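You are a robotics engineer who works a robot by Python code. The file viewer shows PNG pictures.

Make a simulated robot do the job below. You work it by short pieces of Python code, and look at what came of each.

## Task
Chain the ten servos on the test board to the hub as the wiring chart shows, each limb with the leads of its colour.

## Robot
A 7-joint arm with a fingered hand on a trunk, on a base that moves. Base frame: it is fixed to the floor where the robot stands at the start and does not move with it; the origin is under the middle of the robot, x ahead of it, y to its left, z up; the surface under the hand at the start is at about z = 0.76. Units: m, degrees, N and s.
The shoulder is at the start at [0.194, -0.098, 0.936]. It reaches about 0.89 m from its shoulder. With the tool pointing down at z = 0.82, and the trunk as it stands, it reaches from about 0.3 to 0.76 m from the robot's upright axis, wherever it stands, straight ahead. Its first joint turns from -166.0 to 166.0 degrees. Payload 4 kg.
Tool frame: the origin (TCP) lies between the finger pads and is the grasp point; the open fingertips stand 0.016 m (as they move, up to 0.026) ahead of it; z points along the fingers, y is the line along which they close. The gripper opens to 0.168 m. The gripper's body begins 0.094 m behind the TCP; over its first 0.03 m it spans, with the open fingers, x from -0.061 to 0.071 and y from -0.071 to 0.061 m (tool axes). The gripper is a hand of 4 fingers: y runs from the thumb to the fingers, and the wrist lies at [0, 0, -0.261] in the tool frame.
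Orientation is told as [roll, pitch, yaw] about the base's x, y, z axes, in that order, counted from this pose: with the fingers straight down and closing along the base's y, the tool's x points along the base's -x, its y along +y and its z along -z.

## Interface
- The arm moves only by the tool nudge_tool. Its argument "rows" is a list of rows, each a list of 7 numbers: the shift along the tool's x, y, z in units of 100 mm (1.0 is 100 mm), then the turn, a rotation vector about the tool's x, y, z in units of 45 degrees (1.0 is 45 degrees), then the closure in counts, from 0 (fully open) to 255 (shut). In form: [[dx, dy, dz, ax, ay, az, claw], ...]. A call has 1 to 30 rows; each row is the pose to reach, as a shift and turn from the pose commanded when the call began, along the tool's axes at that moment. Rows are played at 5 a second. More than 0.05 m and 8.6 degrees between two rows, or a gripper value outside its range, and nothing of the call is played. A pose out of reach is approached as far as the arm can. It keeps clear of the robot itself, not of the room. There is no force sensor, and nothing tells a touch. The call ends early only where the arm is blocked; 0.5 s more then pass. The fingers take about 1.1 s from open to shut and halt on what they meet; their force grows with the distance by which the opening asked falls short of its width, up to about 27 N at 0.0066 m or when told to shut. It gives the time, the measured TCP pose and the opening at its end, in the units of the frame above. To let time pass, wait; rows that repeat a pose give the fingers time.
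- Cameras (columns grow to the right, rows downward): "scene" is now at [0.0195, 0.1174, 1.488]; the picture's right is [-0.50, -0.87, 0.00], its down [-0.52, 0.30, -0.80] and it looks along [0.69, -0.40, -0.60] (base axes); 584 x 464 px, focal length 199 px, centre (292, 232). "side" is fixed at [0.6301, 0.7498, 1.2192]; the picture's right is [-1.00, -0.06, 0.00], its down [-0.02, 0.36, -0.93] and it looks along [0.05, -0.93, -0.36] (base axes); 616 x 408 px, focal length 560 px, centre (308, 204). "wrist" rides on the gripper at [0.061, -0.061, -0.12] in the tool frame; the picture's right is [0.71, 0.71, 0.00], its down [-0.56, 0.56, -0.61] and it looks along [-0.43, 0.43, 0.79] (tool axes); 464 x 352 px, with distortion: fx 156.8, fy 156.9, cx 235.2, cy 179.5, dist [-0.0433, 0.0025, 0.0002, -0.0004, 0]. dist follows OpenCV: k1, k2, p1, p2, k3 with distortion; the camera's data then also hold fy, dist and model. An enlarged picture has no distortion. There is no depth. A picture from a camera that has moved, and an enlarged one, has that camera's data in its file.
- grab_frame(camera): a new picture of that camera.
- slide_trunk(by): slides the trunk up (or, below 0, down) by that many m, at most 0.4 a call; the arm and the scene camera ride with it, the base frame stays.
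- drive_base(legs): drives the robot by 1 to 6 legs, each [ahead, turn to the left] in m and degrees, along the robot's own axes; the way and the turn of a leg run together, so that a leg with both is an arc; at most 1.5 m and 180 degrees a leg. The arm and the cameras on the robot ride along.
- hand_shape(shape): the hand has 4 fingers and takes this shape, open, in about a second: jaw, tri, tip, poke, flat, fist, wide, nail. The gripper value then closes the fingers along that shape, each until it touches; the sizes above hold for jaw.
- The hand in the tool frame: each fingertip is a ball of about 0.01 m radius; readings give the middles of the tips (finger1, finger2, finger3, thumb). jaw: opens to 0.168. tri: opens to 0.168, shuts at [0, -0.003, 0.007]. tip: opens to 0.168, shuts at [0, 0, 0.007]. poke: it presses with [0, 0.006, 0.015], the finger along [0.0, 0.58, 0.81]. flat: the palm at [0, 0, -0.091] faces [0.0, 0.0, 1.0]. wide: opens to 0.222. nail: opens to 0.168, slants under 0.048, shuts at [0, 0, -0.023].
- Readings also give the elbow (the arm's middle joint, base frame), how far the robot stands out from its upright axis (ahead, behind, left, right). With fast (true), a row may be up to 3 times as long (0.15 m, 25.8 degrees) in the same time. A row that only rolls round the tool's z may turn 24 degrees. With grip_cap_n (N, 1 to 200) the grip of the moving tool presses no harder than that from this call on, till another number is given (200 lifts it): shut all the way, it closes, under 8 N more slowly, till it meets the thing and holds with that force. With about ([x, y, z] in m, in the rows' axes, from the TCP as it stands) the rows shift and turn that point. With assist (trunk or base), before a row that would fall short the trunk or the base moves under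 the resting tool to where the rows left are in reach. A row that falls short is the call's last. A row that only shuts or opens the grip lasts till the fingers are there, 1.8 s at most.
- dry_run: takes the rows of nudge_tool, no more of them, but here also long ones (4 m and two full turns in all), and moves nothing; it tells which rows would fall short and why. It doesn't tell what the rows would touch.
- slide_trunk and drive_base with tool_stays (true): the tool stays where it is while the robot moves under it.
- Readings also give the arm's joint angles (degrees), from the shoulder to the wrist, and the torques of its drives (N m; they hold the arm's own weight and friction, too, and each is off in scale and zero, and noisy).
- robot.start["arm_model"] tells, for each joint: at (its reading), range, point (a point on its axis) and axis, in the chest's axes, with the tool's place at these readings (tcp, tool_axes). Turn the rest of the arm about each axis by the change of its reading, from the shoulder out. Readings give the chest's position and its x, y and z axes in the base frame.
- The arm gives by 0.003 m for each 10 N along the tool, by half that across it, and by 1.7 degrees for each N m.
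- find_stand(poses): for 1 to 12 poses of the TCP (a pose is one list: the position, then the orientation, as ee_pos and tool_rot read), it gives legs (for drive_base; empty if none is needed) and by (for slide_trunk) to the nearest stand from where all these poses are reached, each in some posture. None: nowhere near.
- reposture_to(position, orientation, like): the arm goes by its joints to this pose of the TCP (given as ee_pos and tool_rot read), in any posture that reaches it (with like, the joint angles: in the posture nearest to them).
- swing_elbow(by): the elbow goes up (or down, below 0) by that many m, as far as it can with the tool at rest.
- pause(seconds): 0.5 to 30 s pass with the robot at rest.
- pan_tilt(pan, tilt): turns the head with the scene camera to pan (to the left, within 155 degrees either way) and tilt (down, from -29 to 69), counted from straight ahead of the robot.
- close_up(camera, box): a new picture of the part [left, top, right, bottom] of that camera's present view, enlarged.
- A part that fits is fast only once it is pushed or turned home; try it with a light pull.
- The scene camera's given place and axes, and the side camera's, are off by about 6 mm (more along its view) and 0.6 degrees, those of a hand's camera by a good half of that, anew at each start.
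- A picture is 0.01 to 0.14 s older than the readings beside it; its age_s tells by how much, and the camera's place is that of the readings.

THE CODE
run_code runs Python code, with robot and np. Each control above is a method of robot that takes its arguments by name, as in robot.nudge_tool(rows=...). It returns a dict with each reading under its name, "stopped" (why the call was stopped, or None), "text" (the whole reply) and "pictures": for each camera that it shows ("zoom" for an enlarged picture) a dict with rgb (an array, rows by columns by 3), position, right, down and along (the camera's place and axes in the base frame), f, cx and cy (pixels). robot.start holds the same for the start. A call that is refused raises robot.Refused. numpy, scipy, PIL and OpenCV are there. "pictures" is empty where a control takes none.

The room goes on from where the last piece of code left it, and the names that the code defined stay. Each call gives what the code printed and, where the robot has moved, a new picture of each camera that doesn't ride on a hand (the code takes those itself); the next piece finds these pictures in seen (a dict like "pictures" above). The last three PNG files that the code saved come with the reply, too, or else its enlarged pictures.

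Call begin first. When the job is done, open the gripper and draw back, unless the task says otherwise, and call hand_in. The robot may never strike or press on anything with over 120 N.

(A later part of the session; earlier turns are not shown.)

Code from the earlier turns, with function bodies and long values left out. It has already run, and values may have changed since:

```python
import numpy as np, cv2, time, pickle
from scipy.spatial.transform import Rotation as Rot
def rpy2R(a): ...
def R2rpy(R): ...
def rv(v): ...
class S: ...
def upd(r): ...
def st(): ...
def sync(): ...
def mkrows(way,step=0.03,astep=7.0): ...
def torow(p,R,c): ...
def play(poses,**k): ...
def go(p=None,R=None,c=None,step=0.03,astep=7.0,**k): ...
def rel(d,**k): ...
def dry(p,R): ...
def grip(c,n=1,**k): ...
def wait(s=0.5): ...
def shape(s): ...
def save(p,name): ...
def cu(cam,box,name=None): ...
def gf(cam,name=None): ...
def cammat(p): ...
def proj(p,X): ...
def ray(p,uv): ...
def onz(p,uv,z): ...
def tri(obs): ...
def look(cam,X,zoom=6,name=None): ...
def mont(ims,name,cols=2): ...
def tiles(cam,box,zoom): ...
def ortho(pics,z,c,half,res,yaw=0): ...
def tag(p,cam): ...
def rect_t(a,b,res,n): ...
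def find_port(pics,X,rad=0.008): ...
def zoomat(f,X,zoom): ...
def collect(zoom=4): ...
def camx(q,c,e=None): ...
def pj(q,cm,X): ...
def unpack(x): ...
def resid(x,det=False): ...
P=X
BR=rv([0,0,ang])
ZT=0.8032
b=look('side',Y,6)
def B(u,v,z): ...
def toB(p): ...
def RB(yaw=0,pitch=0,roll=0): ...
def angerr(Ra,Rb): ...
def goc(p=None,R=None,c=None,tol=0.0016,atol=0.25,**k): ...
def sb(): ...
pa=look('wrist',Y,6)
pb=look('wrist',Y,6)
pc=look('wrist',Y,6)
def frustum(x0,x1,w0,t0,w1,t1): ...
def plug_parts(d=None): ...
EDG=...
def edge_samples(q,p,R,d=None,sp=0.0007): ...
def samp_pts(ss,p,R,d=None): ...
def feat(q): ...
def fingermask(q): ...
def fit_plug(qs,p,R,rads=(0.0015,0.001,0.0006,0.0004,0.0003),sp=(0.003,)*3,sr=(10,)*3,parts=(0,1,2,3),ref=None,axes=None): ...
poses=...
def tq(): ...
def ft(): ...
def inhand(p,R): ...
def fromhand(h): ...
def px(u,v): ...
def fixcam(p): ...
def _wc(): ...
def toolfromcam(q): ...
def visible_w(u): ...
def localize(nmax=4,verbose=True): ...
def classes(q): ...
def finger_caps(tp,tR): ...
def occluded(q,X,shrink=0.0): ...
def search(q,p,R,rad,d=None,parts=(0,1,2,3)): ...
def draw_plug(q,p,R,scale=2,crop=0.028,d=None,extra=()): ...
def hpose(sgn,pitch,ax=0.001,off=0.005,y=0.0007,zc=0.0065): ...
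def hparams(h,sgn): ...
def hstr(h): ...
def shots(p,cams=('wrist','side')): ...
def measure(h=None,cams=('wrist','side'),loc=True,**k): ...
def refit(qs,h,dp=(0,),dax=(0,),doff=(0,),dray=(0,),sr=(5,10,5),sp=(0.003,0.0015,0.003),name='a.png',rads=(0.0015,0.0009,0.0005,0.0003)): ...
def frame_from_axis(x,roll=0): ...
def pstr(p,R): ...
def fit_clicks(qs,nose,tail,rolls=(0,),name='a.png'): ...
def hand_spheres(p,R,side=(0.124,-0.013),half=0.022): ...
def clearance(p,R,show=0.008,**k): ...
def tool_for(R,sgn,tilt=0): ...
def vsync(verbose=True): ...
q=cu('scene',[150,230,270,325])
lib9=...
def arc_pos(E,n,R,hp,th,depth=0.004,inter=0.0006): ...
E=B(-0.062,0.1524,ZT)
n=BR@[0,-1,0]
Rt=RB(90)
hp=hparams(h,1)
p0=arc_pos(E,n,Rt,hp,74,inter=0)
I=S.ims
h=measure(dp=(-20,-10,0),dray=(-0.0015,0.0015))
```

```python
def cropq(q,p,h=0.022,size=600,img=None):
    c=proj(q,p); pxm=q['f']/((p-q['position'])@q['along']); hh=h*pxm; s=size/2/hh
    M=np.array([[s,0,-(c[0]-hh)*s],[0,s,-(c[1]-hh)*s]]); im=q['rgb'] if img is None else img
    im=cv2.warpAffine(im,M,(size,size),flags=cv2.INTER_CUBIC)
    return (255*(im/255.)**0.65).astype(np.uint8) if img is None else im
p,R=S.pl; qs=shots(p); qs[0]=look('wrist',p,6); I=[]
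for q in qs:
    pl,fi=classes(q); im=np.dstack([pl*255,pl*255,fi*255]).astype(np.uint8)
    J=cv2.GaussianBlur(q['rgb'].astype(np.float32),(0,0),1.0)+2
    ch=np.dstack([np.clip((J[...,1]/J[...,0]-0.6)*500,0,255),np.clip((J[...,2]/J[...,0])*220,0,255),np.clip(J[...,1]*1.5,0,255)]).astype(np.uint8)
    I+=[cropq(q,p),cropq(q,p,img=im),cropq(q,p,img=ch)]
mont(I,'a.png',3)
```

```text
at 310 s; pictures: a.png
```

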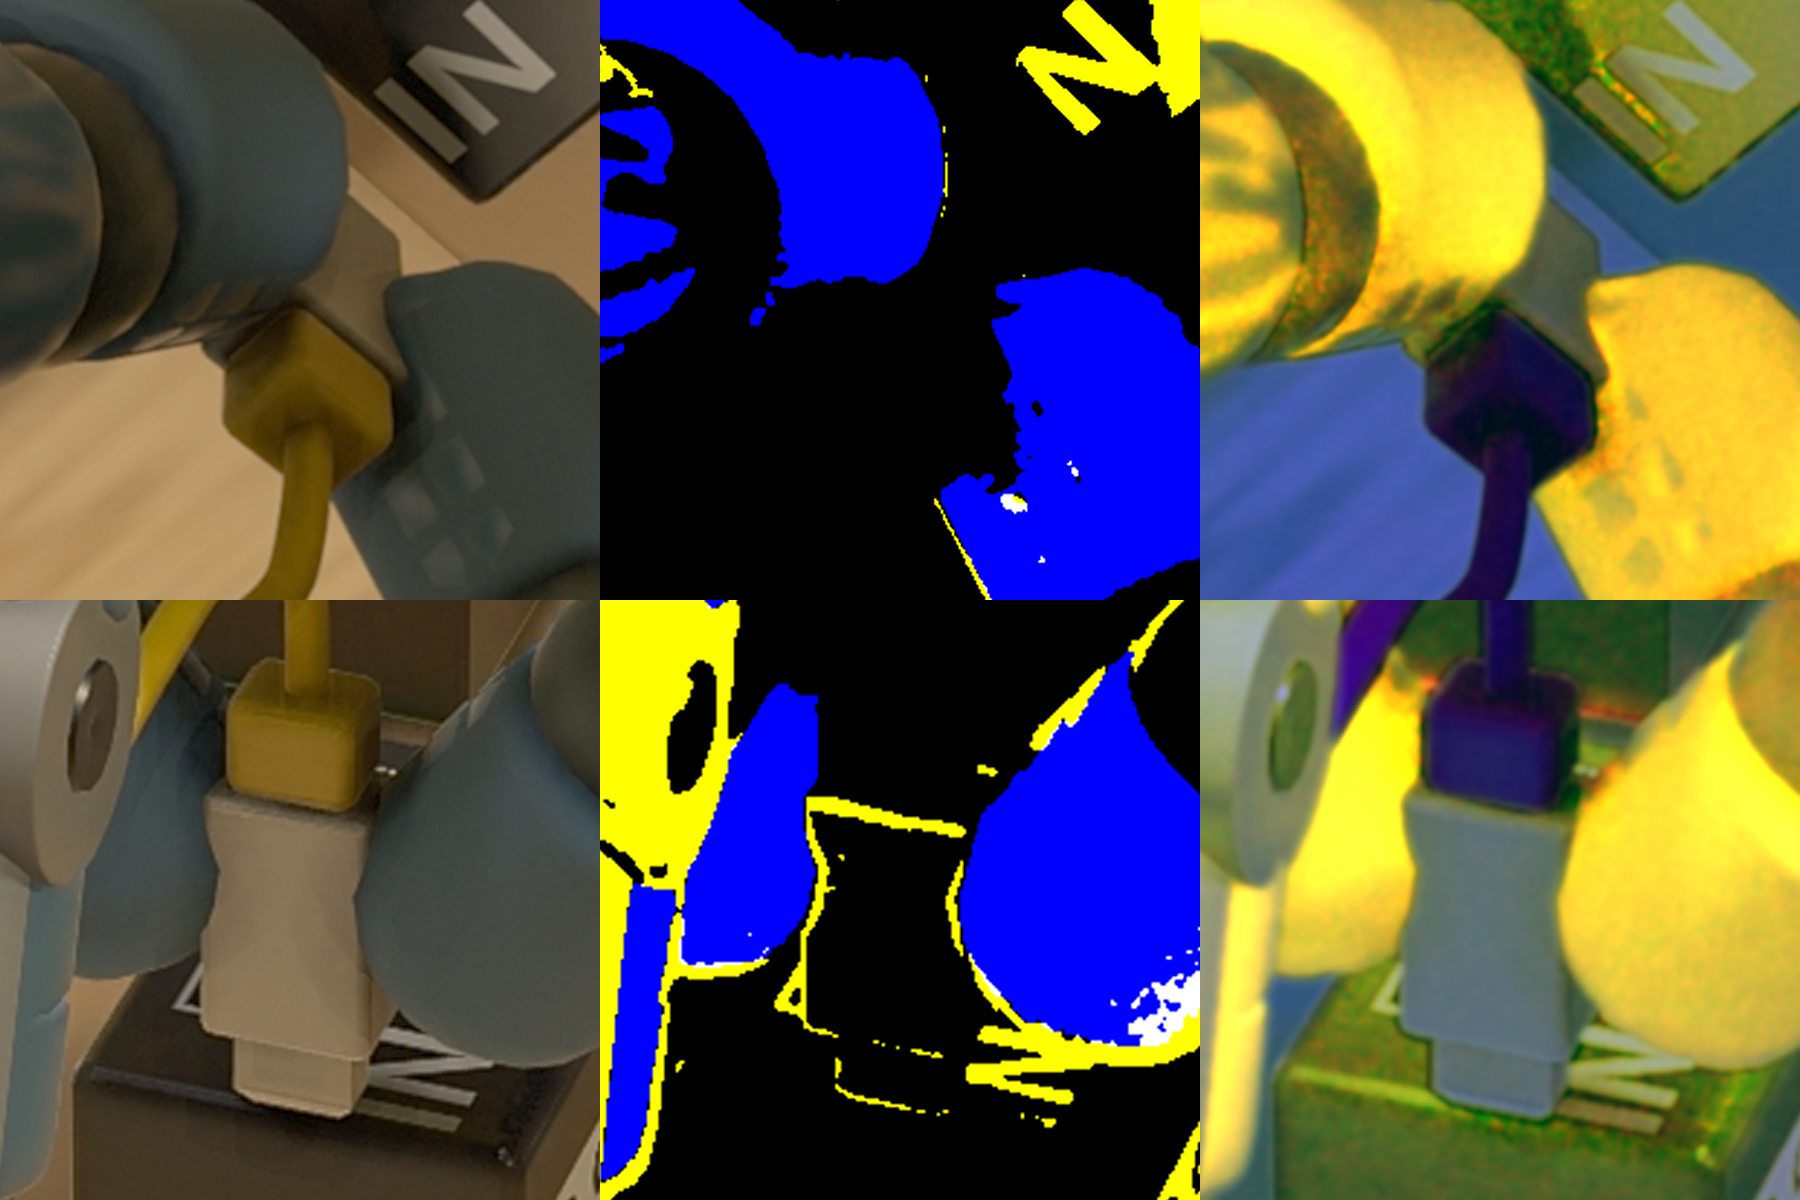

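```python
lib10=r'''
S.dims=dict(L=0.020,W=0.013,T=0.008,nl=0.007,nw=0.0092,nt=0.004,cl=0.0015,cw=0.0012,bl=0.007,bw=0.0094,bt=0.0072)
RAD=[0.0006,0.0,0.0,0.001]
def hidden_self(parts,X,o,pi):
    hid=np.zeros(len(X),bool); dv=o-X; X2=X+dv/np.linalg.norm(dv,axis=1,keepdims=True)*3e-4
    for pj,(V,F,N) in enumerate(parts):
        if pj==pi: continue
        den=dv@N[:,:3].T; num=N[:,3]-2e-4-X2@N[:,:3].T
        with np.errstate(divide='ignore',invalid='ignore'): tt=num/den
        hid|=np.maximum(np.where(den<0,tt,0).max(1),0)<np.minimum(np.where(den>0,tt,1).min(1),1)
    return hid
def model_pts(q,p,R,d=None,sp=0.0007):
    """visible edge points in the plug frame: X, tangent, outward direction, part, silhouette flag"""
    parts=plug_parts(d); o=R.T@(q['position']-p); out=[]; vb=parts[0][2][:,:3]@o-parts[0][2][:,3]>0
    for pi,(V,F,N) in enumerate(parts):
        vis=N[:,:3]@o-N[:,3]>0; r=RAD[pi]
        for ei,(a,b,f1,f2) in enumerate(EDG):
            if not(vis[f1] or vis[f2]): continue
            if (pi==1 and ei<8) or (pi==2 and ei<4 and vis[f2]): continue
            if pi==2 and ei<4: continue
            if pi==3 and 4<=ei<8 and not(vb[0] and vis[f2]): continue
            t=V[b]-V[a]; L=np.linalg.norm(t); t=t/L; m=min(0.45,(0.0007+r)/L); n=max(1,int(L*(1-2*m)/sp)+1)
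            X=V[a]+np.outer(np.linspace(m,1-m,n) if n>1 else [0.5],V[b]-V[a]); n1,n2=N[f1,:3],N[f2,:3]; sil=vis[f1]!=vis[f2]
            w=np.cross(t,o-X[0]); w/=np.linalg.norm(w)+1e-12
            if sil:
                if w@(n1+n2)<0: w=-w
                X=X-r*(n1+n2)+r*w
            else: X=X-r*(n1+n2)*0.293
            k=~hidden_self(parts,X,o,pi)
            for x in X[k]: out.append((x,t,w,pi,sil))
    X,T,Wd,Pi,Si=[np.array(c) for c in zip(*out)]
    k=~occluded(q,X@R.T+p,0.0008)
    return X[k],T[k],Wd[k],Pi[k],Si[k]
def feats(q,s):
    key='F%.1f'%s
    if key not in q:
        I=cv2.GaussianBlur(q['rgb'].astype(np.float32),(0,0),s)+8; L=np.log(I)
        Fm=np.dstack([L[...,1]*0.8,1.6*(L[...,2]-L[...,0]),2.5*(L[...,1]-L[...,0])]).astype(np.float32)
        q[key]=(Fm,cv2.Sobel(Fm,cv2.CV_32F,1,0,ksize=1)*0.5*s*2.5,cv2.Sobel(Fm,cv2.CV_32F,0,1,ksize=1)*0.5*s*2.5)
    return q[key]
def samp(M,U):
    U=U.astype(np.float32); return cv2.remap(M,np.ascontiguousarray(U[...,0]),np.ascontiguousarray(U[...,1]),cv2.INTER_LINEAR,borderMode=cv2.BORDER_CONSTANT,borderValue=0)
def pcam(q,X):
    c=(X-q['position'])@cammat(q).T; return c[...,:2]/c[...,2:]*q['f']+[q['cx'],q['cy']]
def colok(Fi,Pi):
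    """how far a sampled colour can be the plug's body (parts 0-2) or boot (3)"""
    br,gr=Fi[...,1]/1.6,Fi[...,2]/2.5; sg=lambda x:1/(1+np.exp(-np.clip(x,-30,30)))
    body=sg((gr+0.42)/0.03)*sg((0.02-gr)/0.02)*sg((-0.04-br)/0.04)*sg((br+0.95)/0.06)*sg((Fi[...,0]/0.8-3.35)/0.12)
    c=S.colour
    boot={'yellow':lambda:sg((-1.1-br)/0.1)*sg((gr+0.62)/0.05),'red':lambda:sg((-0.72-gr)/0.08),'green':lambda:sg((gr-0.12)/0.05)*sg((gr-br-0.3)/0.06),'blue':lambda:sg((br-0.2)/0.1)}[c]()
    return np.where(Pi==3,boot,body)
def score_poses(q,mp,Ps,Rs,smm):
    X,T,Wd,Pi,Si=mp
    if len(X)==0: return np.zeros(len(Ps))
    pxm=q['f']/((Ps[0]-q['position'])@q['along']); s=round(max(0.8,smm*pxm),1); Fm,Gx,Gy=feats(q,s)
    u=pcam(q,np.einsum('nij,kj->nki',Rs,X)+Ps[:,None]); u0=u[0]
    t=pcam(q,(X+T*1e-4)@Rs[0].T+Ps[0])-u0; ln=np.linalg.norm(t,axis=1); t/=ln[:,None]+1e-12; n=t[:,::-1]*[1,-1]
    n*=np.sign(((pcam(q,(X+Wd*1e-4)@Rs[0].T+Ps[0])-u0)*n).sum(1)+1e-12)[:,None]
    gx,gy=samp(Gx,u),samp(Gy,u); gn=np.linalg.norm(gx*n[:,:1]+gy*n[:,1:],axis=2); gt=np.linalg.norm(gx*t[:,:1]+gy*t[:,1:],axis=2)
    g=np.maximum(gn-1.2*gt,0); e=g/(g+0.15); F1=feats(q,1.0)[0]; dd=max(2.5,0.0005*pxm)
    ci=colok(samp(F1,u-n*dd),Pi)
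    return (e*(0.25+0.75*ci)*np.where(Si,1,0.6)*np.clip(ln/(pxm*1e-4),0.3,1)).sum(1)
def fit2(qs,p,R,sp=(0.002,)*3,sr=(5,8,5),N=1200,piv=None,seed=0,prior=1.0):
    """cross-entropy search; sigmas in the plug's axes"""
    rng=np.random.default_rng(seed); sig=np.r_[sp,np.radians(sr)]; pv=np.zeros(3) if piv is None else R.T@(piv-p)
    def poses(x):
        Rl=Rot.from_rotvec(x[:,3:]).as_matrix(); return p+(x[:,:3]+pv-Rl@pv)@R.T,R@Rl
    mu=np.zeros(6); Cv=np.diag(sig**2); el=np.zeros((0,6))
    for it,smm in enumerate([0.0007,0.0007,0.0006,0.0005,0.0004,0.0004,0.0003,0.0003,0.0002,0.0002,0.00015,0.00015,0.00015]):
        n=N*3 if it==0 else N
        x=np.r_[[mu],el,rng.multivariate_normal(mu,Cv,n)]
        if len(el): x[-n//2:]=el[rng.integers(len(el),size=n-(n-n//2))]+rng.multivariate_normal(np.zeros(6),Cv*0.2,n//2)
        Ps,Rs=poses(x)
        if it in(0,2,4,7,10): mps=[model_pts(q,Ps[0],Rs[0]) for q in qs]
        ss=[score_poses(q,mp,Ps,Rs,smm) for q,mp in zip(qs,mps)]
        sc=sum(ss)-prior*0.5*((x/sig)**2).sum(1); o=np.argsort(-sc); el=x[o[:40]]; mu=el[:12].mean(0) if it>3 else el[0]
        Cv=np.cov(el.T)*1.6+np.diag((np.minimum(sig,[0.001]*3+[0.08]*3)*0.06)**2)
    b=o[0]; x=np.r_[[mu]]; Ps,Rs=poses(x)
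    return Ps[0],Rs[0],[round(float(s[b]/max(1,len(mp[0]))),2) for s,mp in zip(ss,mps)],float(sc[b])
def draw_plug(q,p,R,scale=2,crop=0.024,d=None,extra=()):
    c=proj(q,p); pxm=q['f']/((p-q['position'])@q['along']); h=crop*pxm; s=220*scale/2/h
    M=np.array([[s,0,-(c[0]-h)*s],[0,s,-(c[1]-h)*s]]); im=cv2.warpAffine(q['rgb'],M,(int(220*scale),)*2,flags=cv2.INTER_CUBIC)
    im=(255*(im/255.)**0.65).astype(np.uint8); X=model_pts(q,p,R,d,0.001)[0]@R.T+p
    for u in (pcam(q,X) if len(X) else []): cv2.circle(im,tuple(int(a) for a in ((M@np.r_[u,1])*8).round()),8,(255,0,255),-1,cv2.LINE_AA,3)
    for X in extra: cv2.circle(im,tuple(int(a) for a in ((M@np.r_[proj(q,X),1])*8).round()),12,(0,255,255),-1,cv2.LINE_AA,3)
    return im
def bestfit(qs,p,R,n=3,**k):
    rs=sorted([fit2(qs,p,R,seed=s,**k) for s in range(n)],key=lambda r:-r[3]); b=rs[0]
    S.spread=[(round(float(np.linalg.norm((r[0]+r[1][:,0]*0.017)-(b[0]+b[1][:,0]*0.017))*1e3),1),round(float(np.linalg.norm(angerr(r[1],b[1]))),1),round(r[3]-b[3],1)) for r in rs[1:]]
    return b[:3]
def refit(qs,h,sp=(0.0015,0.001,0.0015),sr=(3,8,3),name='a.png',extra=(),**k):
    p,R=fromhand(h); p,R,sc=bestfit(qs,p,R,sp=sp,sr=sr,piv=S.p+S.R@[0,0,0.0065],**k); h=inhand(p,R); print(hstr(h),sc,S.spread); S.h=h; S.pl=(p,R)
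    S.qs=qs; S.ims=[draw_plug(q,p,R,2,extra=extra) for q in qs]
    if name: mont(S.ims,name,3)
    return h
'''
open('lib10.py','w').write(lib10); exec(lib10); S.colour='yellow'
t0=time.time(); h=refit(S.qs,S.h); print(time.time()-t0); I=S.ims
p_,R_,sc=bestfit([b],*poses[3],sp=(0.001,0.001,0.0002),sr=(1,1,2)); print(pstr(p_,R_),sc,S.spread); I.append(draw_plug(b,p_,R_))
p_,R_,sc=bestfit([pa],*poses[0],sp=(0.001,0.001,0.0002),sr=(1,1,2)); print(pstr(p_,R_),sc,S.spread); I.append(draw_plug(pa,p_,R_))
mont(I,'a.png',2)
```

```text
{'pitch': 91.3, 'ax': 0.0027, 'off': 0.0023, 'y': -0.0003} skew -0.1 roll -0.3 [0.37, 0.37] [(0.0, 0.0, -0.0), (0.0, 0.1, -0.1)]
6.1903722286224365
B [-0.1126 -0.2086  0.7651] heading -178.1 down 0.6 roll 0.9 wide [ 0.033 -0.999  0.015] [0.51] [(0.1, 0.3, -0.0), (0.1, 0.3, -0.1)]
B [-0.1119 -0.2081  0.7651] heading 179.6 down 0.6 roll 0.6 wide [-0.007 -1.     0.01 ] [0.48] [(0.0, 0.0, -0.0), (0.0, 0.1, -0.0)]
at 310 s; pictures: a.png
```

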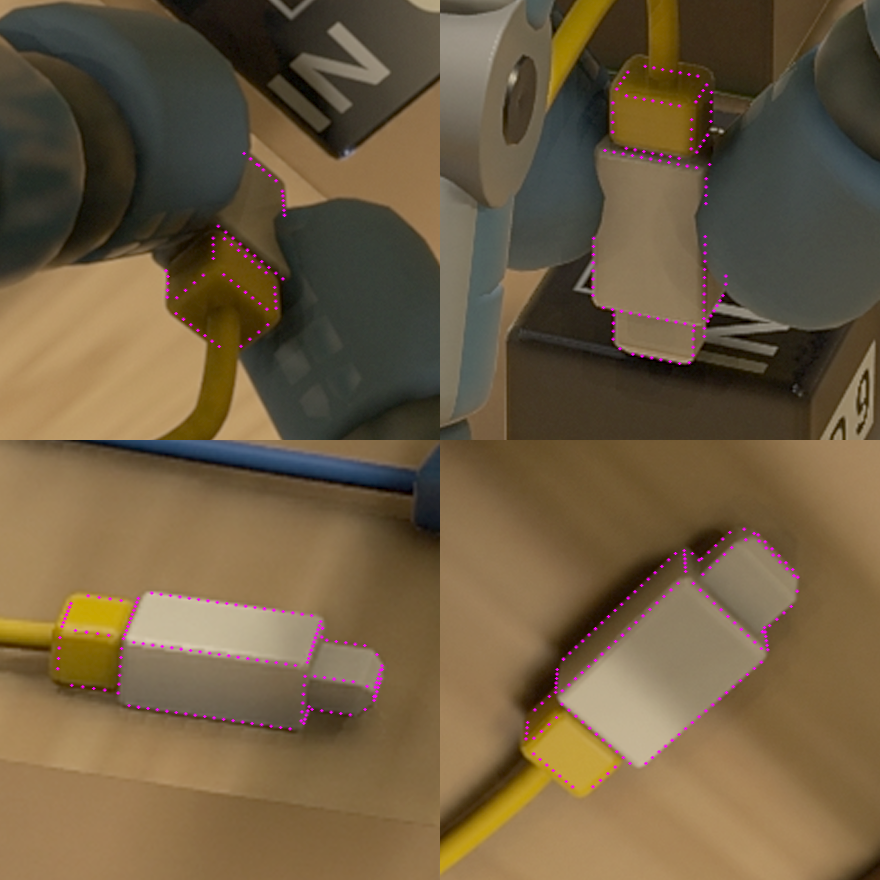

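```python
sets=[[S.qs,*S.pl]]+[[[q],*ps] for q,ps in zip([pa,pb,pc,b],poses)]
for rnd in range(2):
    for s in sets: s[1],s[2],_,_=fit2(s[0],s[1],s[2],sp=(0.0004,)*3,sr=(1,1,1),N=500)
    for k in ['bl','bw','bt','W','T','L','nl','nw','nt','cl','cw']:
        vs=S.dims[k]+np.array([-0.0006,-0.0003,0,0.0003,0.0006]); sc=[]
        for v in vs:
            d=dict(S.dims); d[k]=v; t=0
            for qs_,p_,R_ in sets:
                for q in qs_:
                    mp=model_pts(q,p_,R_,d); t+=score_poses(q,mp,p_[None],R_[None],0.0002)[0]/len(mp[0])
            sc.append(t)
        S.dims[k]=float(vs[int(np.argmax(sc))])
    print({k:round(v*1e3,2) for k,v in S.dims.items()})
h=refit(S.qs,S.h)
```

```text
{'L': 20.0, 'W': 13.0, 'T': 8.0, 'nl': 7.0, 'nw': 9.2, 'nt': 4.0, 'cl': 1.2, 'cw': 1.2, 'bl': 7.6, 'bw': 9.4, 'bt': 7.2}
{'L': 20.0, 'W': 13.0, 'T': 8.0, 'nl': 7.0, 'nw': 9.2, 'nt': 4.0, 'cl': 1.5, 'cw': 1.2, 'bl': 7.6, 'bw': 9.4, 'bt': 7.2}
{'pitch': 92.0, 'ax': 0.0027, 'off': 0.0022, 'y': -0.0002} skew -0.0 roll 0.2 [0.39, 0.4] [(0.0, 0.3, -0.1), (0.0, 0.3, -0.1)]
at 310 s; pictures: a.png
```

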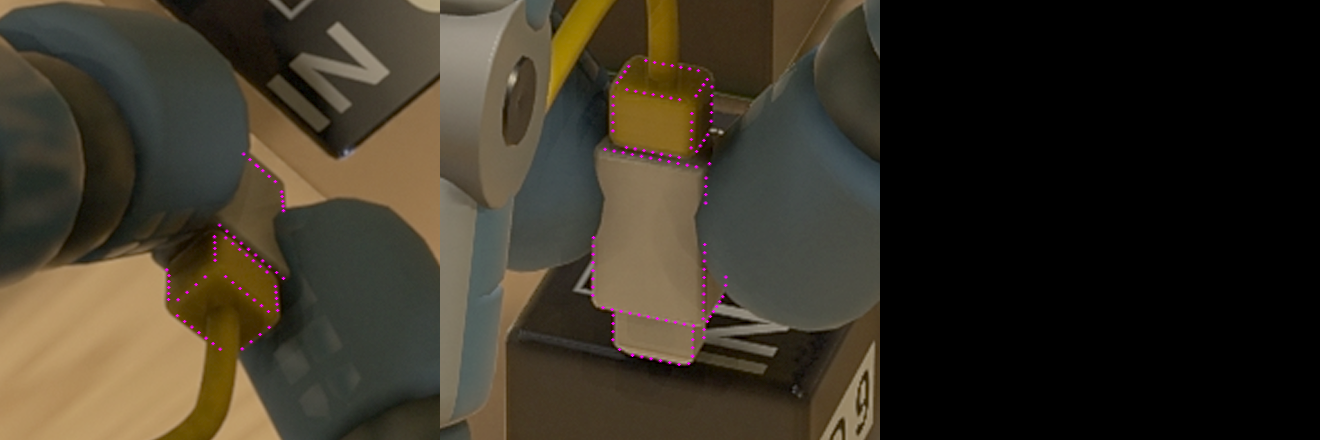

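```python
lib11=r'''
def plug_target(Rnow):
    y=BR[:,0]*np.sign(Rnow[:,1]@BR[:,0]); x=np.array([0,0,-1.]); return np.c_[x,y,np.cross(x,y)]
def aim(port,hgt,h=None,lean=0):
    """tool pose that puts the nose tip hgt over the port; lean: share of the pitch error left uncorrected"""
    h=S.h if h is None else h; Rp=plug_target(S.R@h[1]); Rt=Rp@h[1].T
    if lean:
        e=Rot.from_matrix(Rt@S.cR.T).as_rotvec(); Rt=Rot.from_rotvec(-BR[:,0]*(e@BR[:,0])*lean).as_matrix()@Rt
    return P[port]+[0,0,hgt]-Rt@(h[0]+h[1][:,0]*0.017),Rt
def tiperr(port):
    p,R=S.pl; e=(p+R[:,0]*0.017-P[port])@BR*1e3; a=angerr(R,plug_target(R))@BR
    print(f'  {port}: tip du {e[0]:.2f} dv {e[1]:.2f} dz {e[2]:.2f} mm; tilt about u {a[0]:.1f} v {a[1]:.1f} yaw {a[2]:.1f}'); return e,a
def corners(port): return [P[port]+BR@[a*0.0057,b*0.0029,0] for a in(1,-1) for b in(1,-1)]
def shoulder():
    q1=np.radians(S.r['joint angles'][0]); A=np.array(S.r['chest axes']).T
    return np.array(S.r['chest position'])+A@np.array([0.06+0.166*np.cos(q1),-0.166*np.sin(q1),0])
def tqm(n=3):
    return np.mean([robot.pause(seconds=0.5)['joint torques'] for i in range(n)],0)
def fz(t,t0):
    d=np.array(t)-t0; l3=np.linalg.norm((S.p-shoulder())[:2]); l4=np.linalg.norm((S.p-S.r['elbow'])[:2])
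    return round(float((d[2]*l3+d[3]*l4)/(l3**2+l4**2)),1)
'''
open('lib11.py','w').write(lib11); exec(lib11)
pt,Rt=aim('o9',0.002); print(toB(pt),R2rpy(BR.T@Rt),clearance(pt-[0,0,0.009],Rt,side=(0.097,0.004),half=0.013))
go(pt+[0,0,0.004],Rt,step=0.006); go(pt,step=0.002); wait(0.5); vsync()
h=measure(loc=False,extra=corners('o9')); tiperr('o9'); print(ft())
```

```text
[-0.0534  0.1098  0.8314] [ 0.0201  2.017  90.1569] {'pinch+1/s9': np.float64(2.7), 'pinch-1/s9': np.float64(2.9)}
loc ['C', 'o3', 'i3', 'i4'] d [ 0.44 -0.7  -0.  ] sig [0.11 0.16 0.06] res 0.5 tcp-cmd [0.09 0.17 0.26]
{'pitch': 90.6, 'ax': 0.0027, 'off': 0.0019, 'y': -0.0004} skew 0.0 roll -1.5 [0.44, 0.38] [(0.0, 0.1, -0.0), (0.1, 0.5, -0.2)]
  o9: tip du 0.19 dv -0.43 dz 2.22 mm; tilt about u -1.1 v 0.2 yaw 1.6
w=7.2 f2=[ 0.2 12.6  6.4] th=[  0.1 -12.2   6.2] side=[96.5  4.2] z=0.8317 tq=[-20.21, -4.89]
at 314 s; pictures: scene, side, a.png
```

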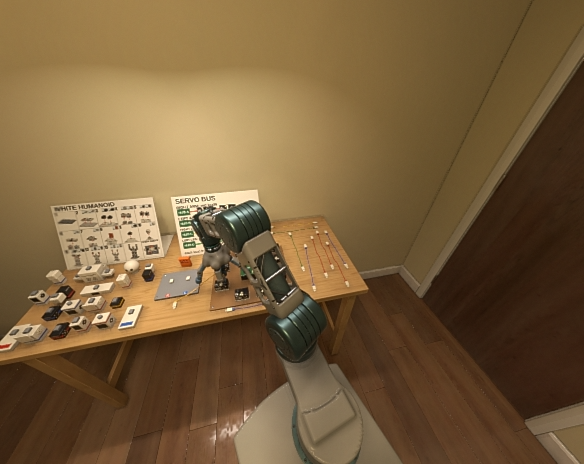

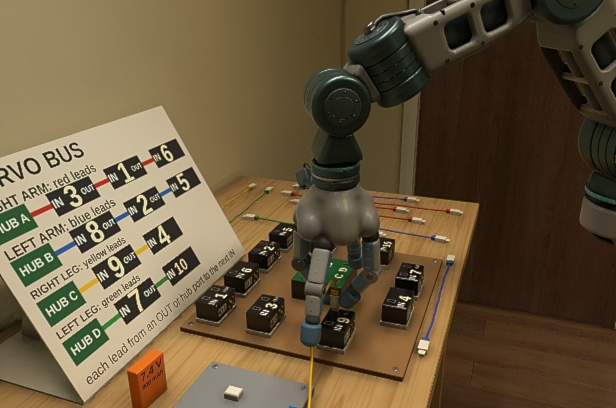

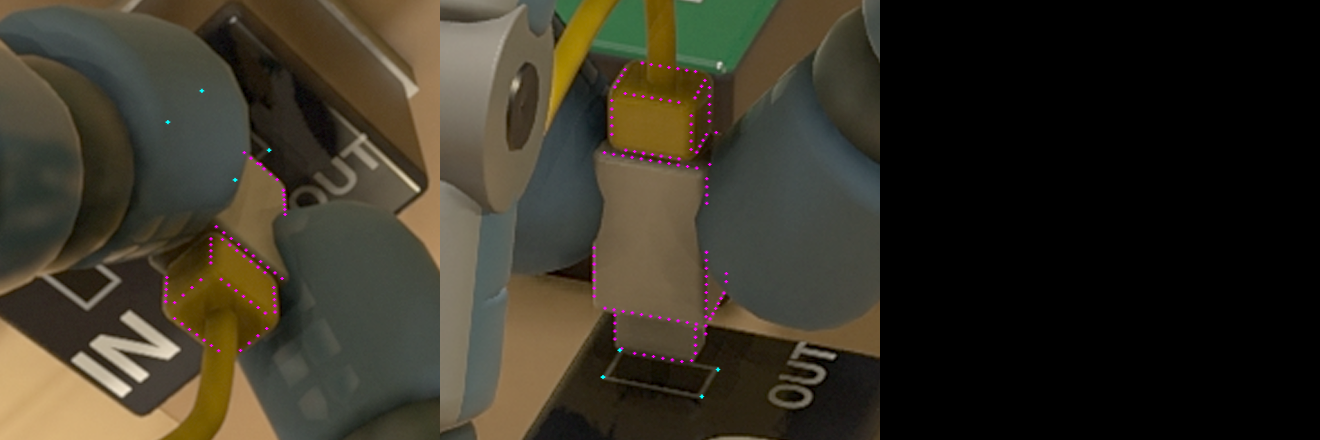

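```python
p0=S.cp+BR@[-0.00019,0.0004,-0.00222]   # tip at the port's mouth
go(p0+[0,0,0.0012],step=0.001); t0_=tqm(); I=[]
for d in (0.001,0.003,0.005,0.006,0.007):
    go(p0-[0,0,d],step=0.001); t=tqm(2); print(d,'F',fz(t,t0_),(t-t0_).round(2),ft())
    if d in(0.003,0.007): h=measure(extra=corners('o9')); tiperr('o9'); I+=S.ims
    if fz(t,t0_)>9: break
mont(I,'a.png')
```

```text
0.001 F 1.4 [-0.23 -0.21  0.75  0.08 -0.02 -0.02  0.  ] w=7.2 f2=[ 0.2 12.6  6.4] th=[  0.1 -12.2   6.2] side=[96.5  4.2] z=0.8297 tq=[-18.64, -4.62]
0.003 F 2.7 [-0.04 -0.    1.41  0.24 -0.   -0.2  -0.01] w=7.2 f2=[ 0.2 12.6  6.4] th=[  0.1 -12.2   6.2] side=[96.5  4.2] z=0.8282 tq=[-18.2, -4.63]
loc ['C', 'o3', 'i3', 'i9', 'i4'] d [-0.57  0.1  -0.12] sig [0.11 0.16 0.06] res 2.5 tcp-cmd [-0.01 -0.32  1.48]
{'pitch': 90.9, 'ax': 0.0024, 'off': 0.002, 'y': -0.0004} skew 1.1 roll -2.7 [0.4, 0.34] [(0.1, 0.6, -0.0), (0.0, 0.5, -0.0)]
  o9: tip du -0.36 dv -0.18 dz -1.27 mm; tilt about u -0.7 v 1.3 yaw 2.8
0.005 F 5.1 [-0.26 -0.34  2.47  0.75 -0.01 -0.16 -0.  ] w=7.2 f2=[ 0.2 12.6  6.4] th=[  0.1 -12.2   6.2] side=[96.5  4.2] z=0.8277 tq=[-17.23, -4.1]
0.006 F 6.3 [-0.29 -0.25  3.11  0.83 -0.07 -0.13 -0.  ] w=7.3 f2=[ 0.2 12.6  6.4] th=[  0.1 -12.2   6.2] side=[96.5  4.2] z=0.8260 tq=[-16.42, -3.64]
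0.007 F 9.0 [-0.65 -0.39  4.34  1.36 -0.17  0.09  0.01] w=7.3 f2=[ 0.2 12.6  6.4] th=[  0.1 -12.2   6.2] side=[96.5  4.2] z=0.8258 tq=[-15.78, -3.28]
loc ['C', 'o3', 'i3', 'i9', 'i4'] d [-0.92  0.49  0.34] sig [0.11 0.2  0.06] res 2.7 tcp-cmd [-0.17 -0.73  3.21]
{'pitch': 91.8, 'ax': 0.0016, 'off': 0.0018, 'y': -0.0008} skew 1.9 roll -2.1 [0.43, 0.31] [(0.1, 0.5, -0.1), (0.1, 0.3, -0.2)]
  o9: tip du -0.25 dv -0.41 dz -2.66 mm; tilt about u 0.2 v 1.9 yaw 2.3
at 324 s; pictures: scene, side, a.png
```

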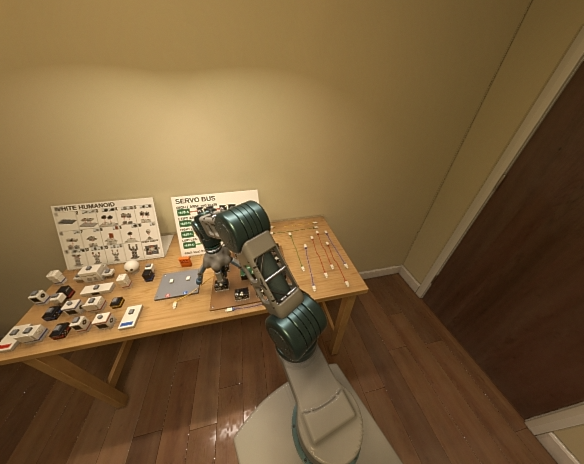

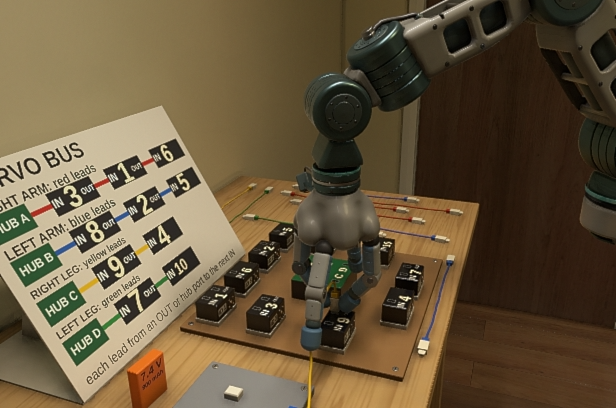

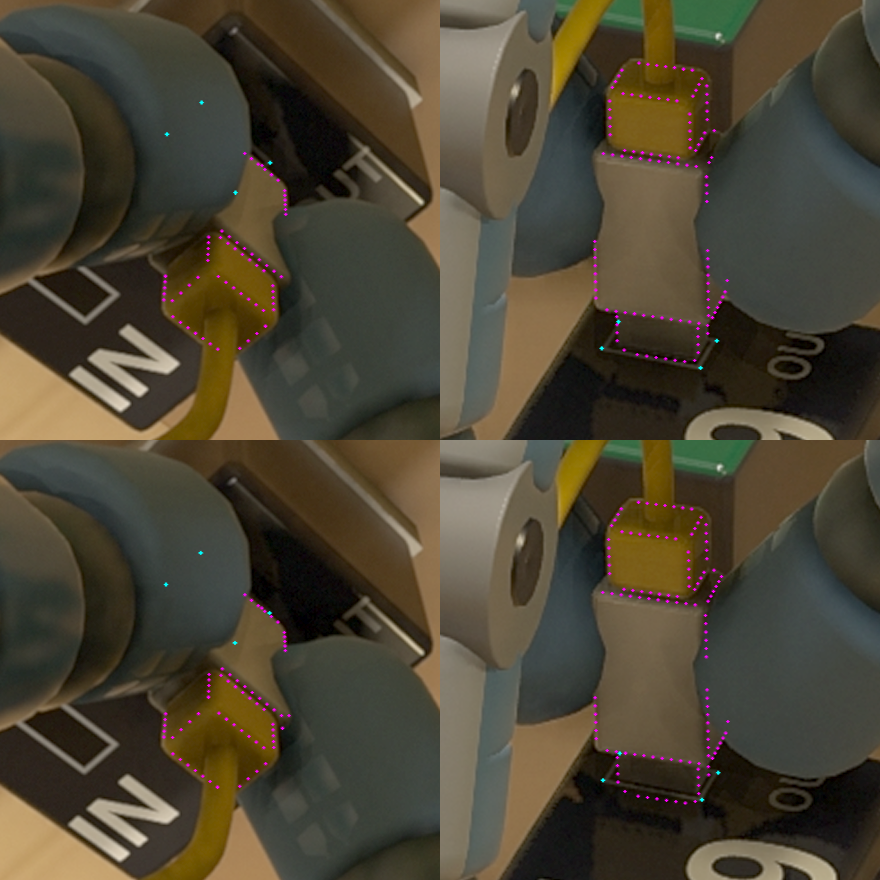

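```python
I=[]
for d in (0.008,0.009,0.010,0.011,0.012):
    go(p0-[0,0,d],step=0.001); t=tqm(2); print(d,'F',fz(t,t0_),(t-t0_).round(2),ft())
    if d in(0.009,0.012) or fz(t,t0_)>16: h=measure(extra=corners('o9')); tiperr('o9'); I+=S.ims
    if fz(t,t0_)>16: break
mont(I,'a.png')
```

```text
0.008 F 9.5 [-0.3  -0.35  4.61  1.41 -0.1  -0.11  0.01] w=7.4 f2=[ 0.2 12.6  6.4] th=[  0.1 -12.2   6.2] side=[96.5  4.2] z=0.8255 tq=[-15.46, -3.31]
0.009 F 10.5 [-0.34 -0.29  5.08  1.6  -0.12 -0.15  0.  ] w=7.9 f2=[ 0.6 11.6  5.9] th=[  0.1 -12.2   6.2] side=[96.5  4.2] z=0.8254 tq=[-14.77, -3.36]
loc ['C', 'o3', 'i3', 'i9', 'i4'] d [-0.15  0.33 -0.83] sig [0.11 0.17 0.06] res 1.4 tcp-cmd [ 0.21 -1.16  3.74]
{'pitch': 92.3, 'ax': 0.0014, 'off': 0.0018, 'y': -0.0009} skew 2.8 roll -1.7 [0.46, 0.32] [(0.0, 0.1, -0.0), (0.0, 0.0, -0.0)]
  o9: tip du -0.09 dv -0.71 dz -3.89 mm; tilt about u 0.7 v 2.8 yaw 1.9
0.01 F 10.9 [-0.49 -0.49  5.16  1.74 -0.16 -0.02  0.01] w=8.3 f2=[ 0.6 11.6  5.9] th=[  0.1 -12.2   6.2] side=[96.5  4.2] z=0.8251 tq=[-14.8, -2.75]
0.011 F 7.8 [-0.35 -0.29  3.75  1.14 -0.1  -0.21 -0.  ] w=8.5 f2=[ 0.6 11.6  5.9] th=[  0.1 -12.2   6.2] side=[96.5  4.2] z=0.8214 tq=[-15.81, -3.49]
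0.012 F 8.8 [-0.53 -0.5   4.11  1.49 -0.16  0.03 -0.01] w=8.5 f2=[ 0.3 12.3  6. ] th=[  0.1 -12.2   6.2] side=[96.5  4.2] z=0.8201 tq=[-16.24, -3.7]
loc ['C', 'o3', 'i3', 'i9', 'o7'] d [-0.24  0.04  0.07] sig [0.08 0.09 0.04] res 0.8 tcp-cmd [-0.16 -0.64  3.11]
{'pitch': 92.1, 'ax': 0.001, 'off': 0.0019, 'y': -0.0008} skew 0.8 roll -2.0 [0.44, 0.3] [(0.0, 0.1, -0.6), (0.0, 0.1, -0.6)]
  o9: tip du 0.02 dv -0.16 dz -7.13 mm; tilt about u 0.6 v 0.8 yaw 2.1
at 331 s; pictures: scene, side, a.png
```

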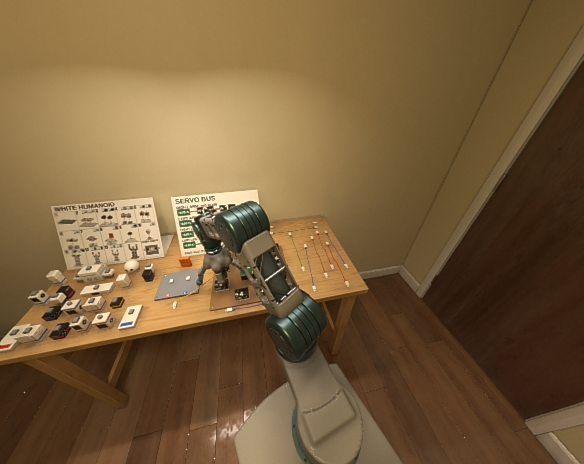

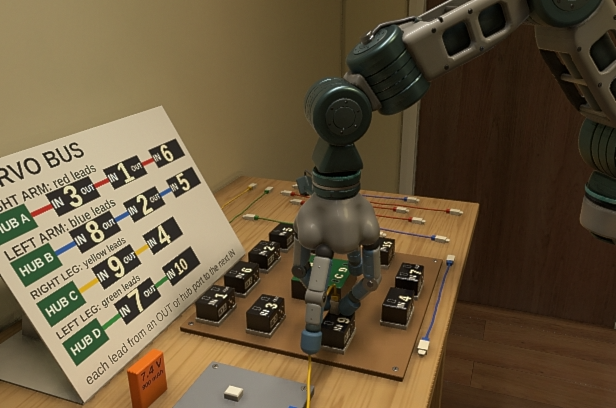

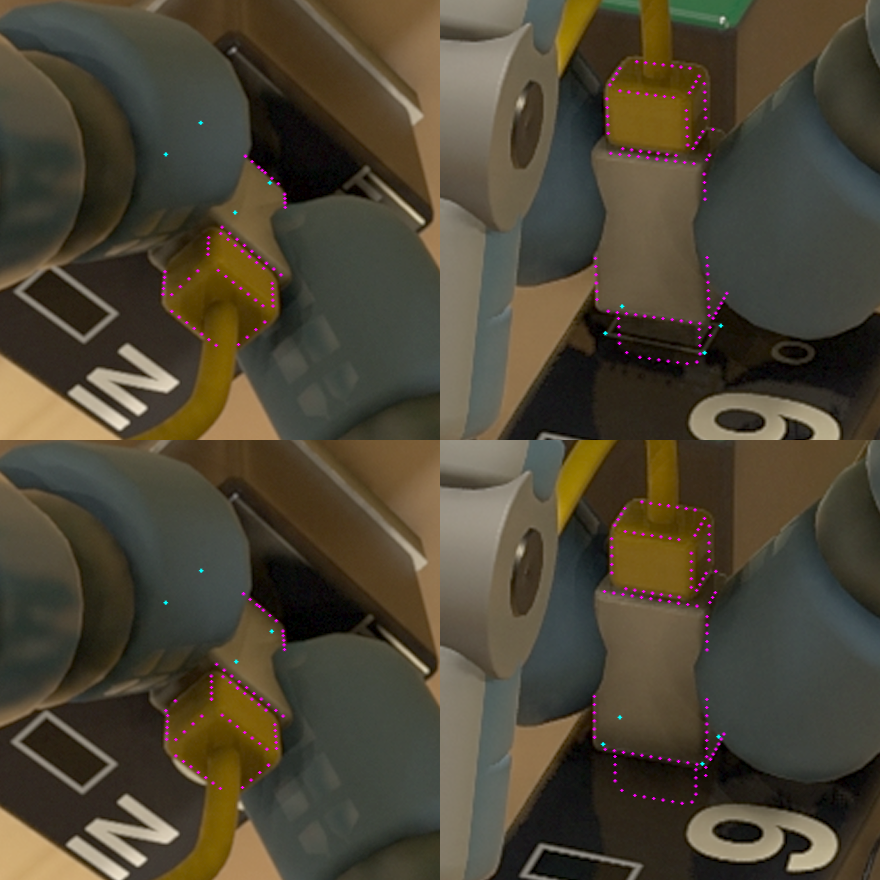

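```python
for d in (0.009,0.007,0.006):
    go(p0-[0,0,d],step=0.001); t=tqm(2); print(d,'F',fz(t,t0_),ft())
h=measure(extra=corners('o9')); tiperr('o9'); I=S.ims
go(p0-[0,0,0.008],step=0.001)
grip(222,grip_cap_n=10); wait(0.5); print(ft())
S.used.add('o9')
go(S.cp+[0,0,0.04],step=0.005); go(S.cp+[0,0,0.09],step=0.015); wait(1)
mont(I+[look('side',P['o9']+[0,0,0.015],6)],'a.png',3)
cu('side',[250,200,560,408],'b.png');
```

```text
0.009 F 2.6 w=8.3 f2=[ 0.3 12.3  6. ] th=[  0.1 -12.2   6.2] side=[96.5  4.2] z=0.8205 tq=[-17.73, -4.38]
0.007 F -2.0 w=8.3 f2=[ 0.3 12.3  6. ] th=[  0.1 -12.2   6.2] side=[96.5  4.2] z=0.8223 tq=[-20.94, -5.3]
0.006 F -3.3 w=8.4 f2=[ 0.3 12.3  6. ] th=[  0.1 -12.2   6.2] side=[96.5  4.2] z=0.8224 tq=[-21.69, -5.43]
loc ['C', 'o3', 'i3', 'i9'] d [0.44 0.07 0.19] sig [0.13 0.12 0.06] res 0.7 tcp-cmd [ 0.2  -0.58 -1.5 ]
{'pitch': 91.7, 'ax': 0.0024, 'off': 0.0019, 'y': -0.0004} skew 0.1 roll -1.5 [0.44, 0.31] [(0.0, 0.0, -0.0), (0.0, 0.0, -0.0)]
  o9: tip du 0.10 dv -0.26 dz -7.16 mm; tilt about u -0.0 v 0.3 yaw 1.6
w=23.2 f2=[ 0.1 20.6  5.6] th=[  0.1 -21.    5.7] side=[124.1 -13.3] z=0.8212 tq=[-19.94, -4.85]
at 343 s; pictures: scene, side, a.png, b.png
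```

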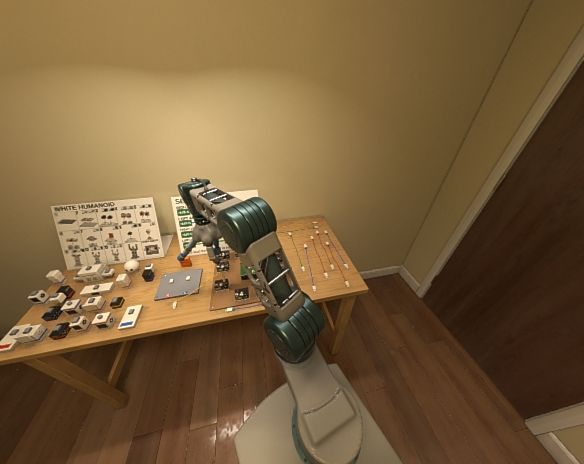

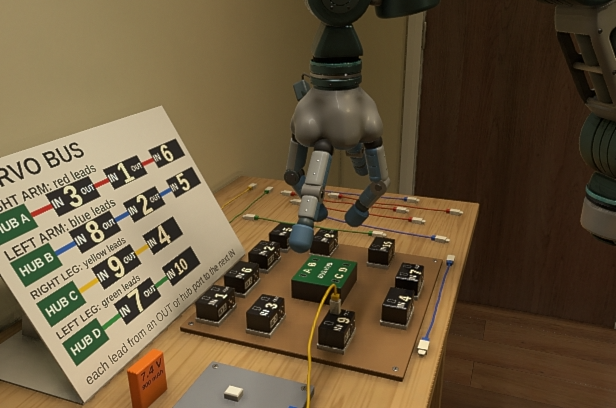

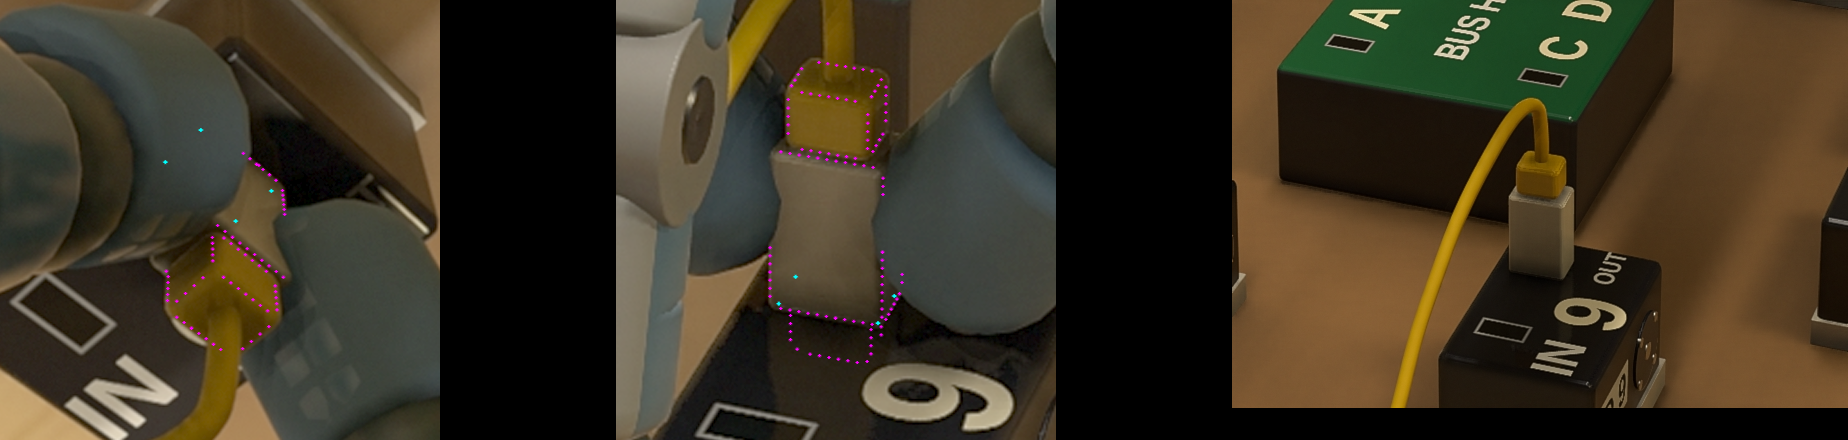

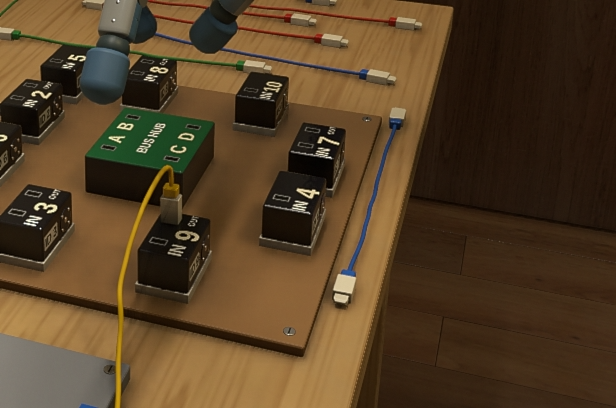

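```python
goc(B(-0.08,0.2,0.93),RB(90),c=212); goc(B(-0.11,0.27,0.90),RB(20)); sb()
q=cu('scene',[150,260,230,324],'b.png')
w_=gf('wrist','a.png'); look('wrist',B(-0.11,0.28,0.765),3,'c.png');
```

```text
t 347.9 B [-0.1106  0.2697  0.9009] cmdB [-0.11  0.27  0.9 ] rotB [ 0.1  0.2 20.4] w 0.029 q [-16.9, -10.4, 33.9, 73.7, -0.5, 72.6, -65.0]
at 348 s; pictures: scene, side, b.png, a.png, c.png
```

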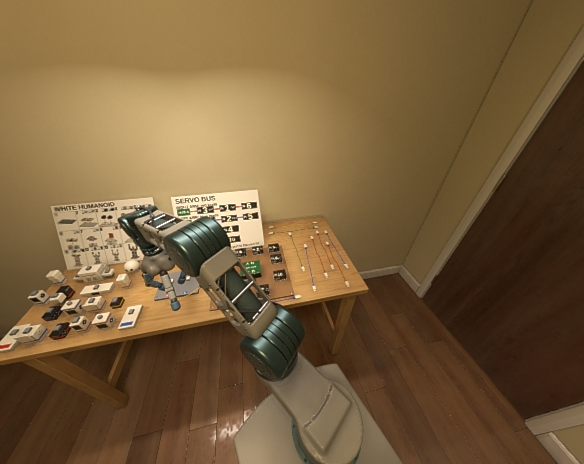

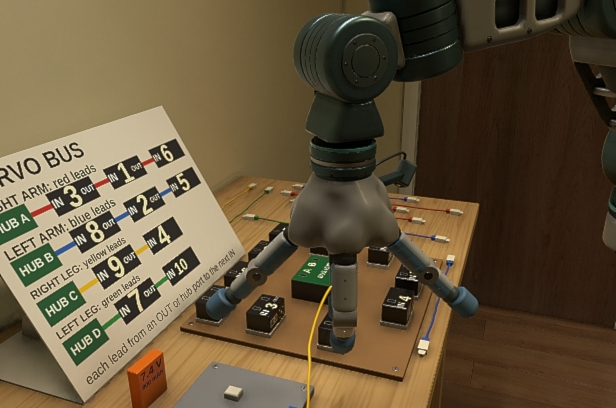

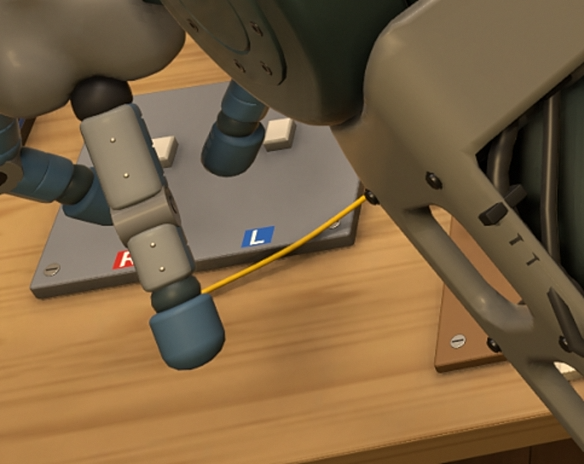

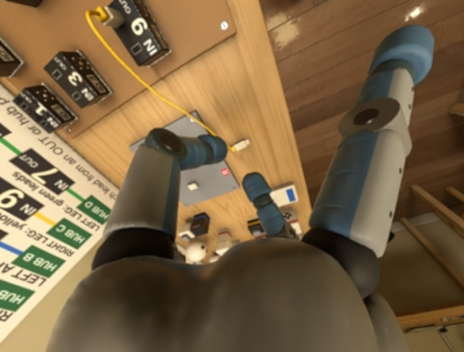

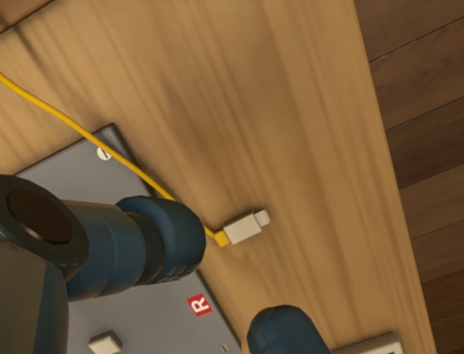

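```python
q=look('wrist',B(-0.11,0.28,0.765),3)
a_=onz(q,(267,215),0.765); b_=onz(q,(217,240),0.765); print(toB(a_),toB(b_))
pm=(a_+b_)/2; Rp=frame_from_axis(a_-b_); Rt=tool_for(Rp,1); print(R2rpy(BR.T@Rt))
goc([pm[0],pm[1],0.82],Rt); 
q=look('wrist',pm,5); q['caps']=finger_caps(S.p,S.R); q2=look('scene',pm,6)
p,R,sc=bestfit([q],pm,Rp,sp=(0.003,0.003,0.0001),sr=(0.5,0.5,8)); print(pstr(p,R),sc,S.spread)
mont([q,draw_plug(q,p,R),q2],'a.png',3)
```

```text
[-0.1207  0.3066  0.765 ] [-0.0868  0.3089  0.765 ]
[0.     0.     3.9918]
B [-0.1034  0.3078  0.765 ] heading -177.3 down -0.0 roll -0.1 wide [ 0.046 -0.999 -0.001] [0.47] [(0.0, 0.0, -0.0), (0.0, 0.0, -0.0)]
at 351 s; pictures: scene, side, a.png
```

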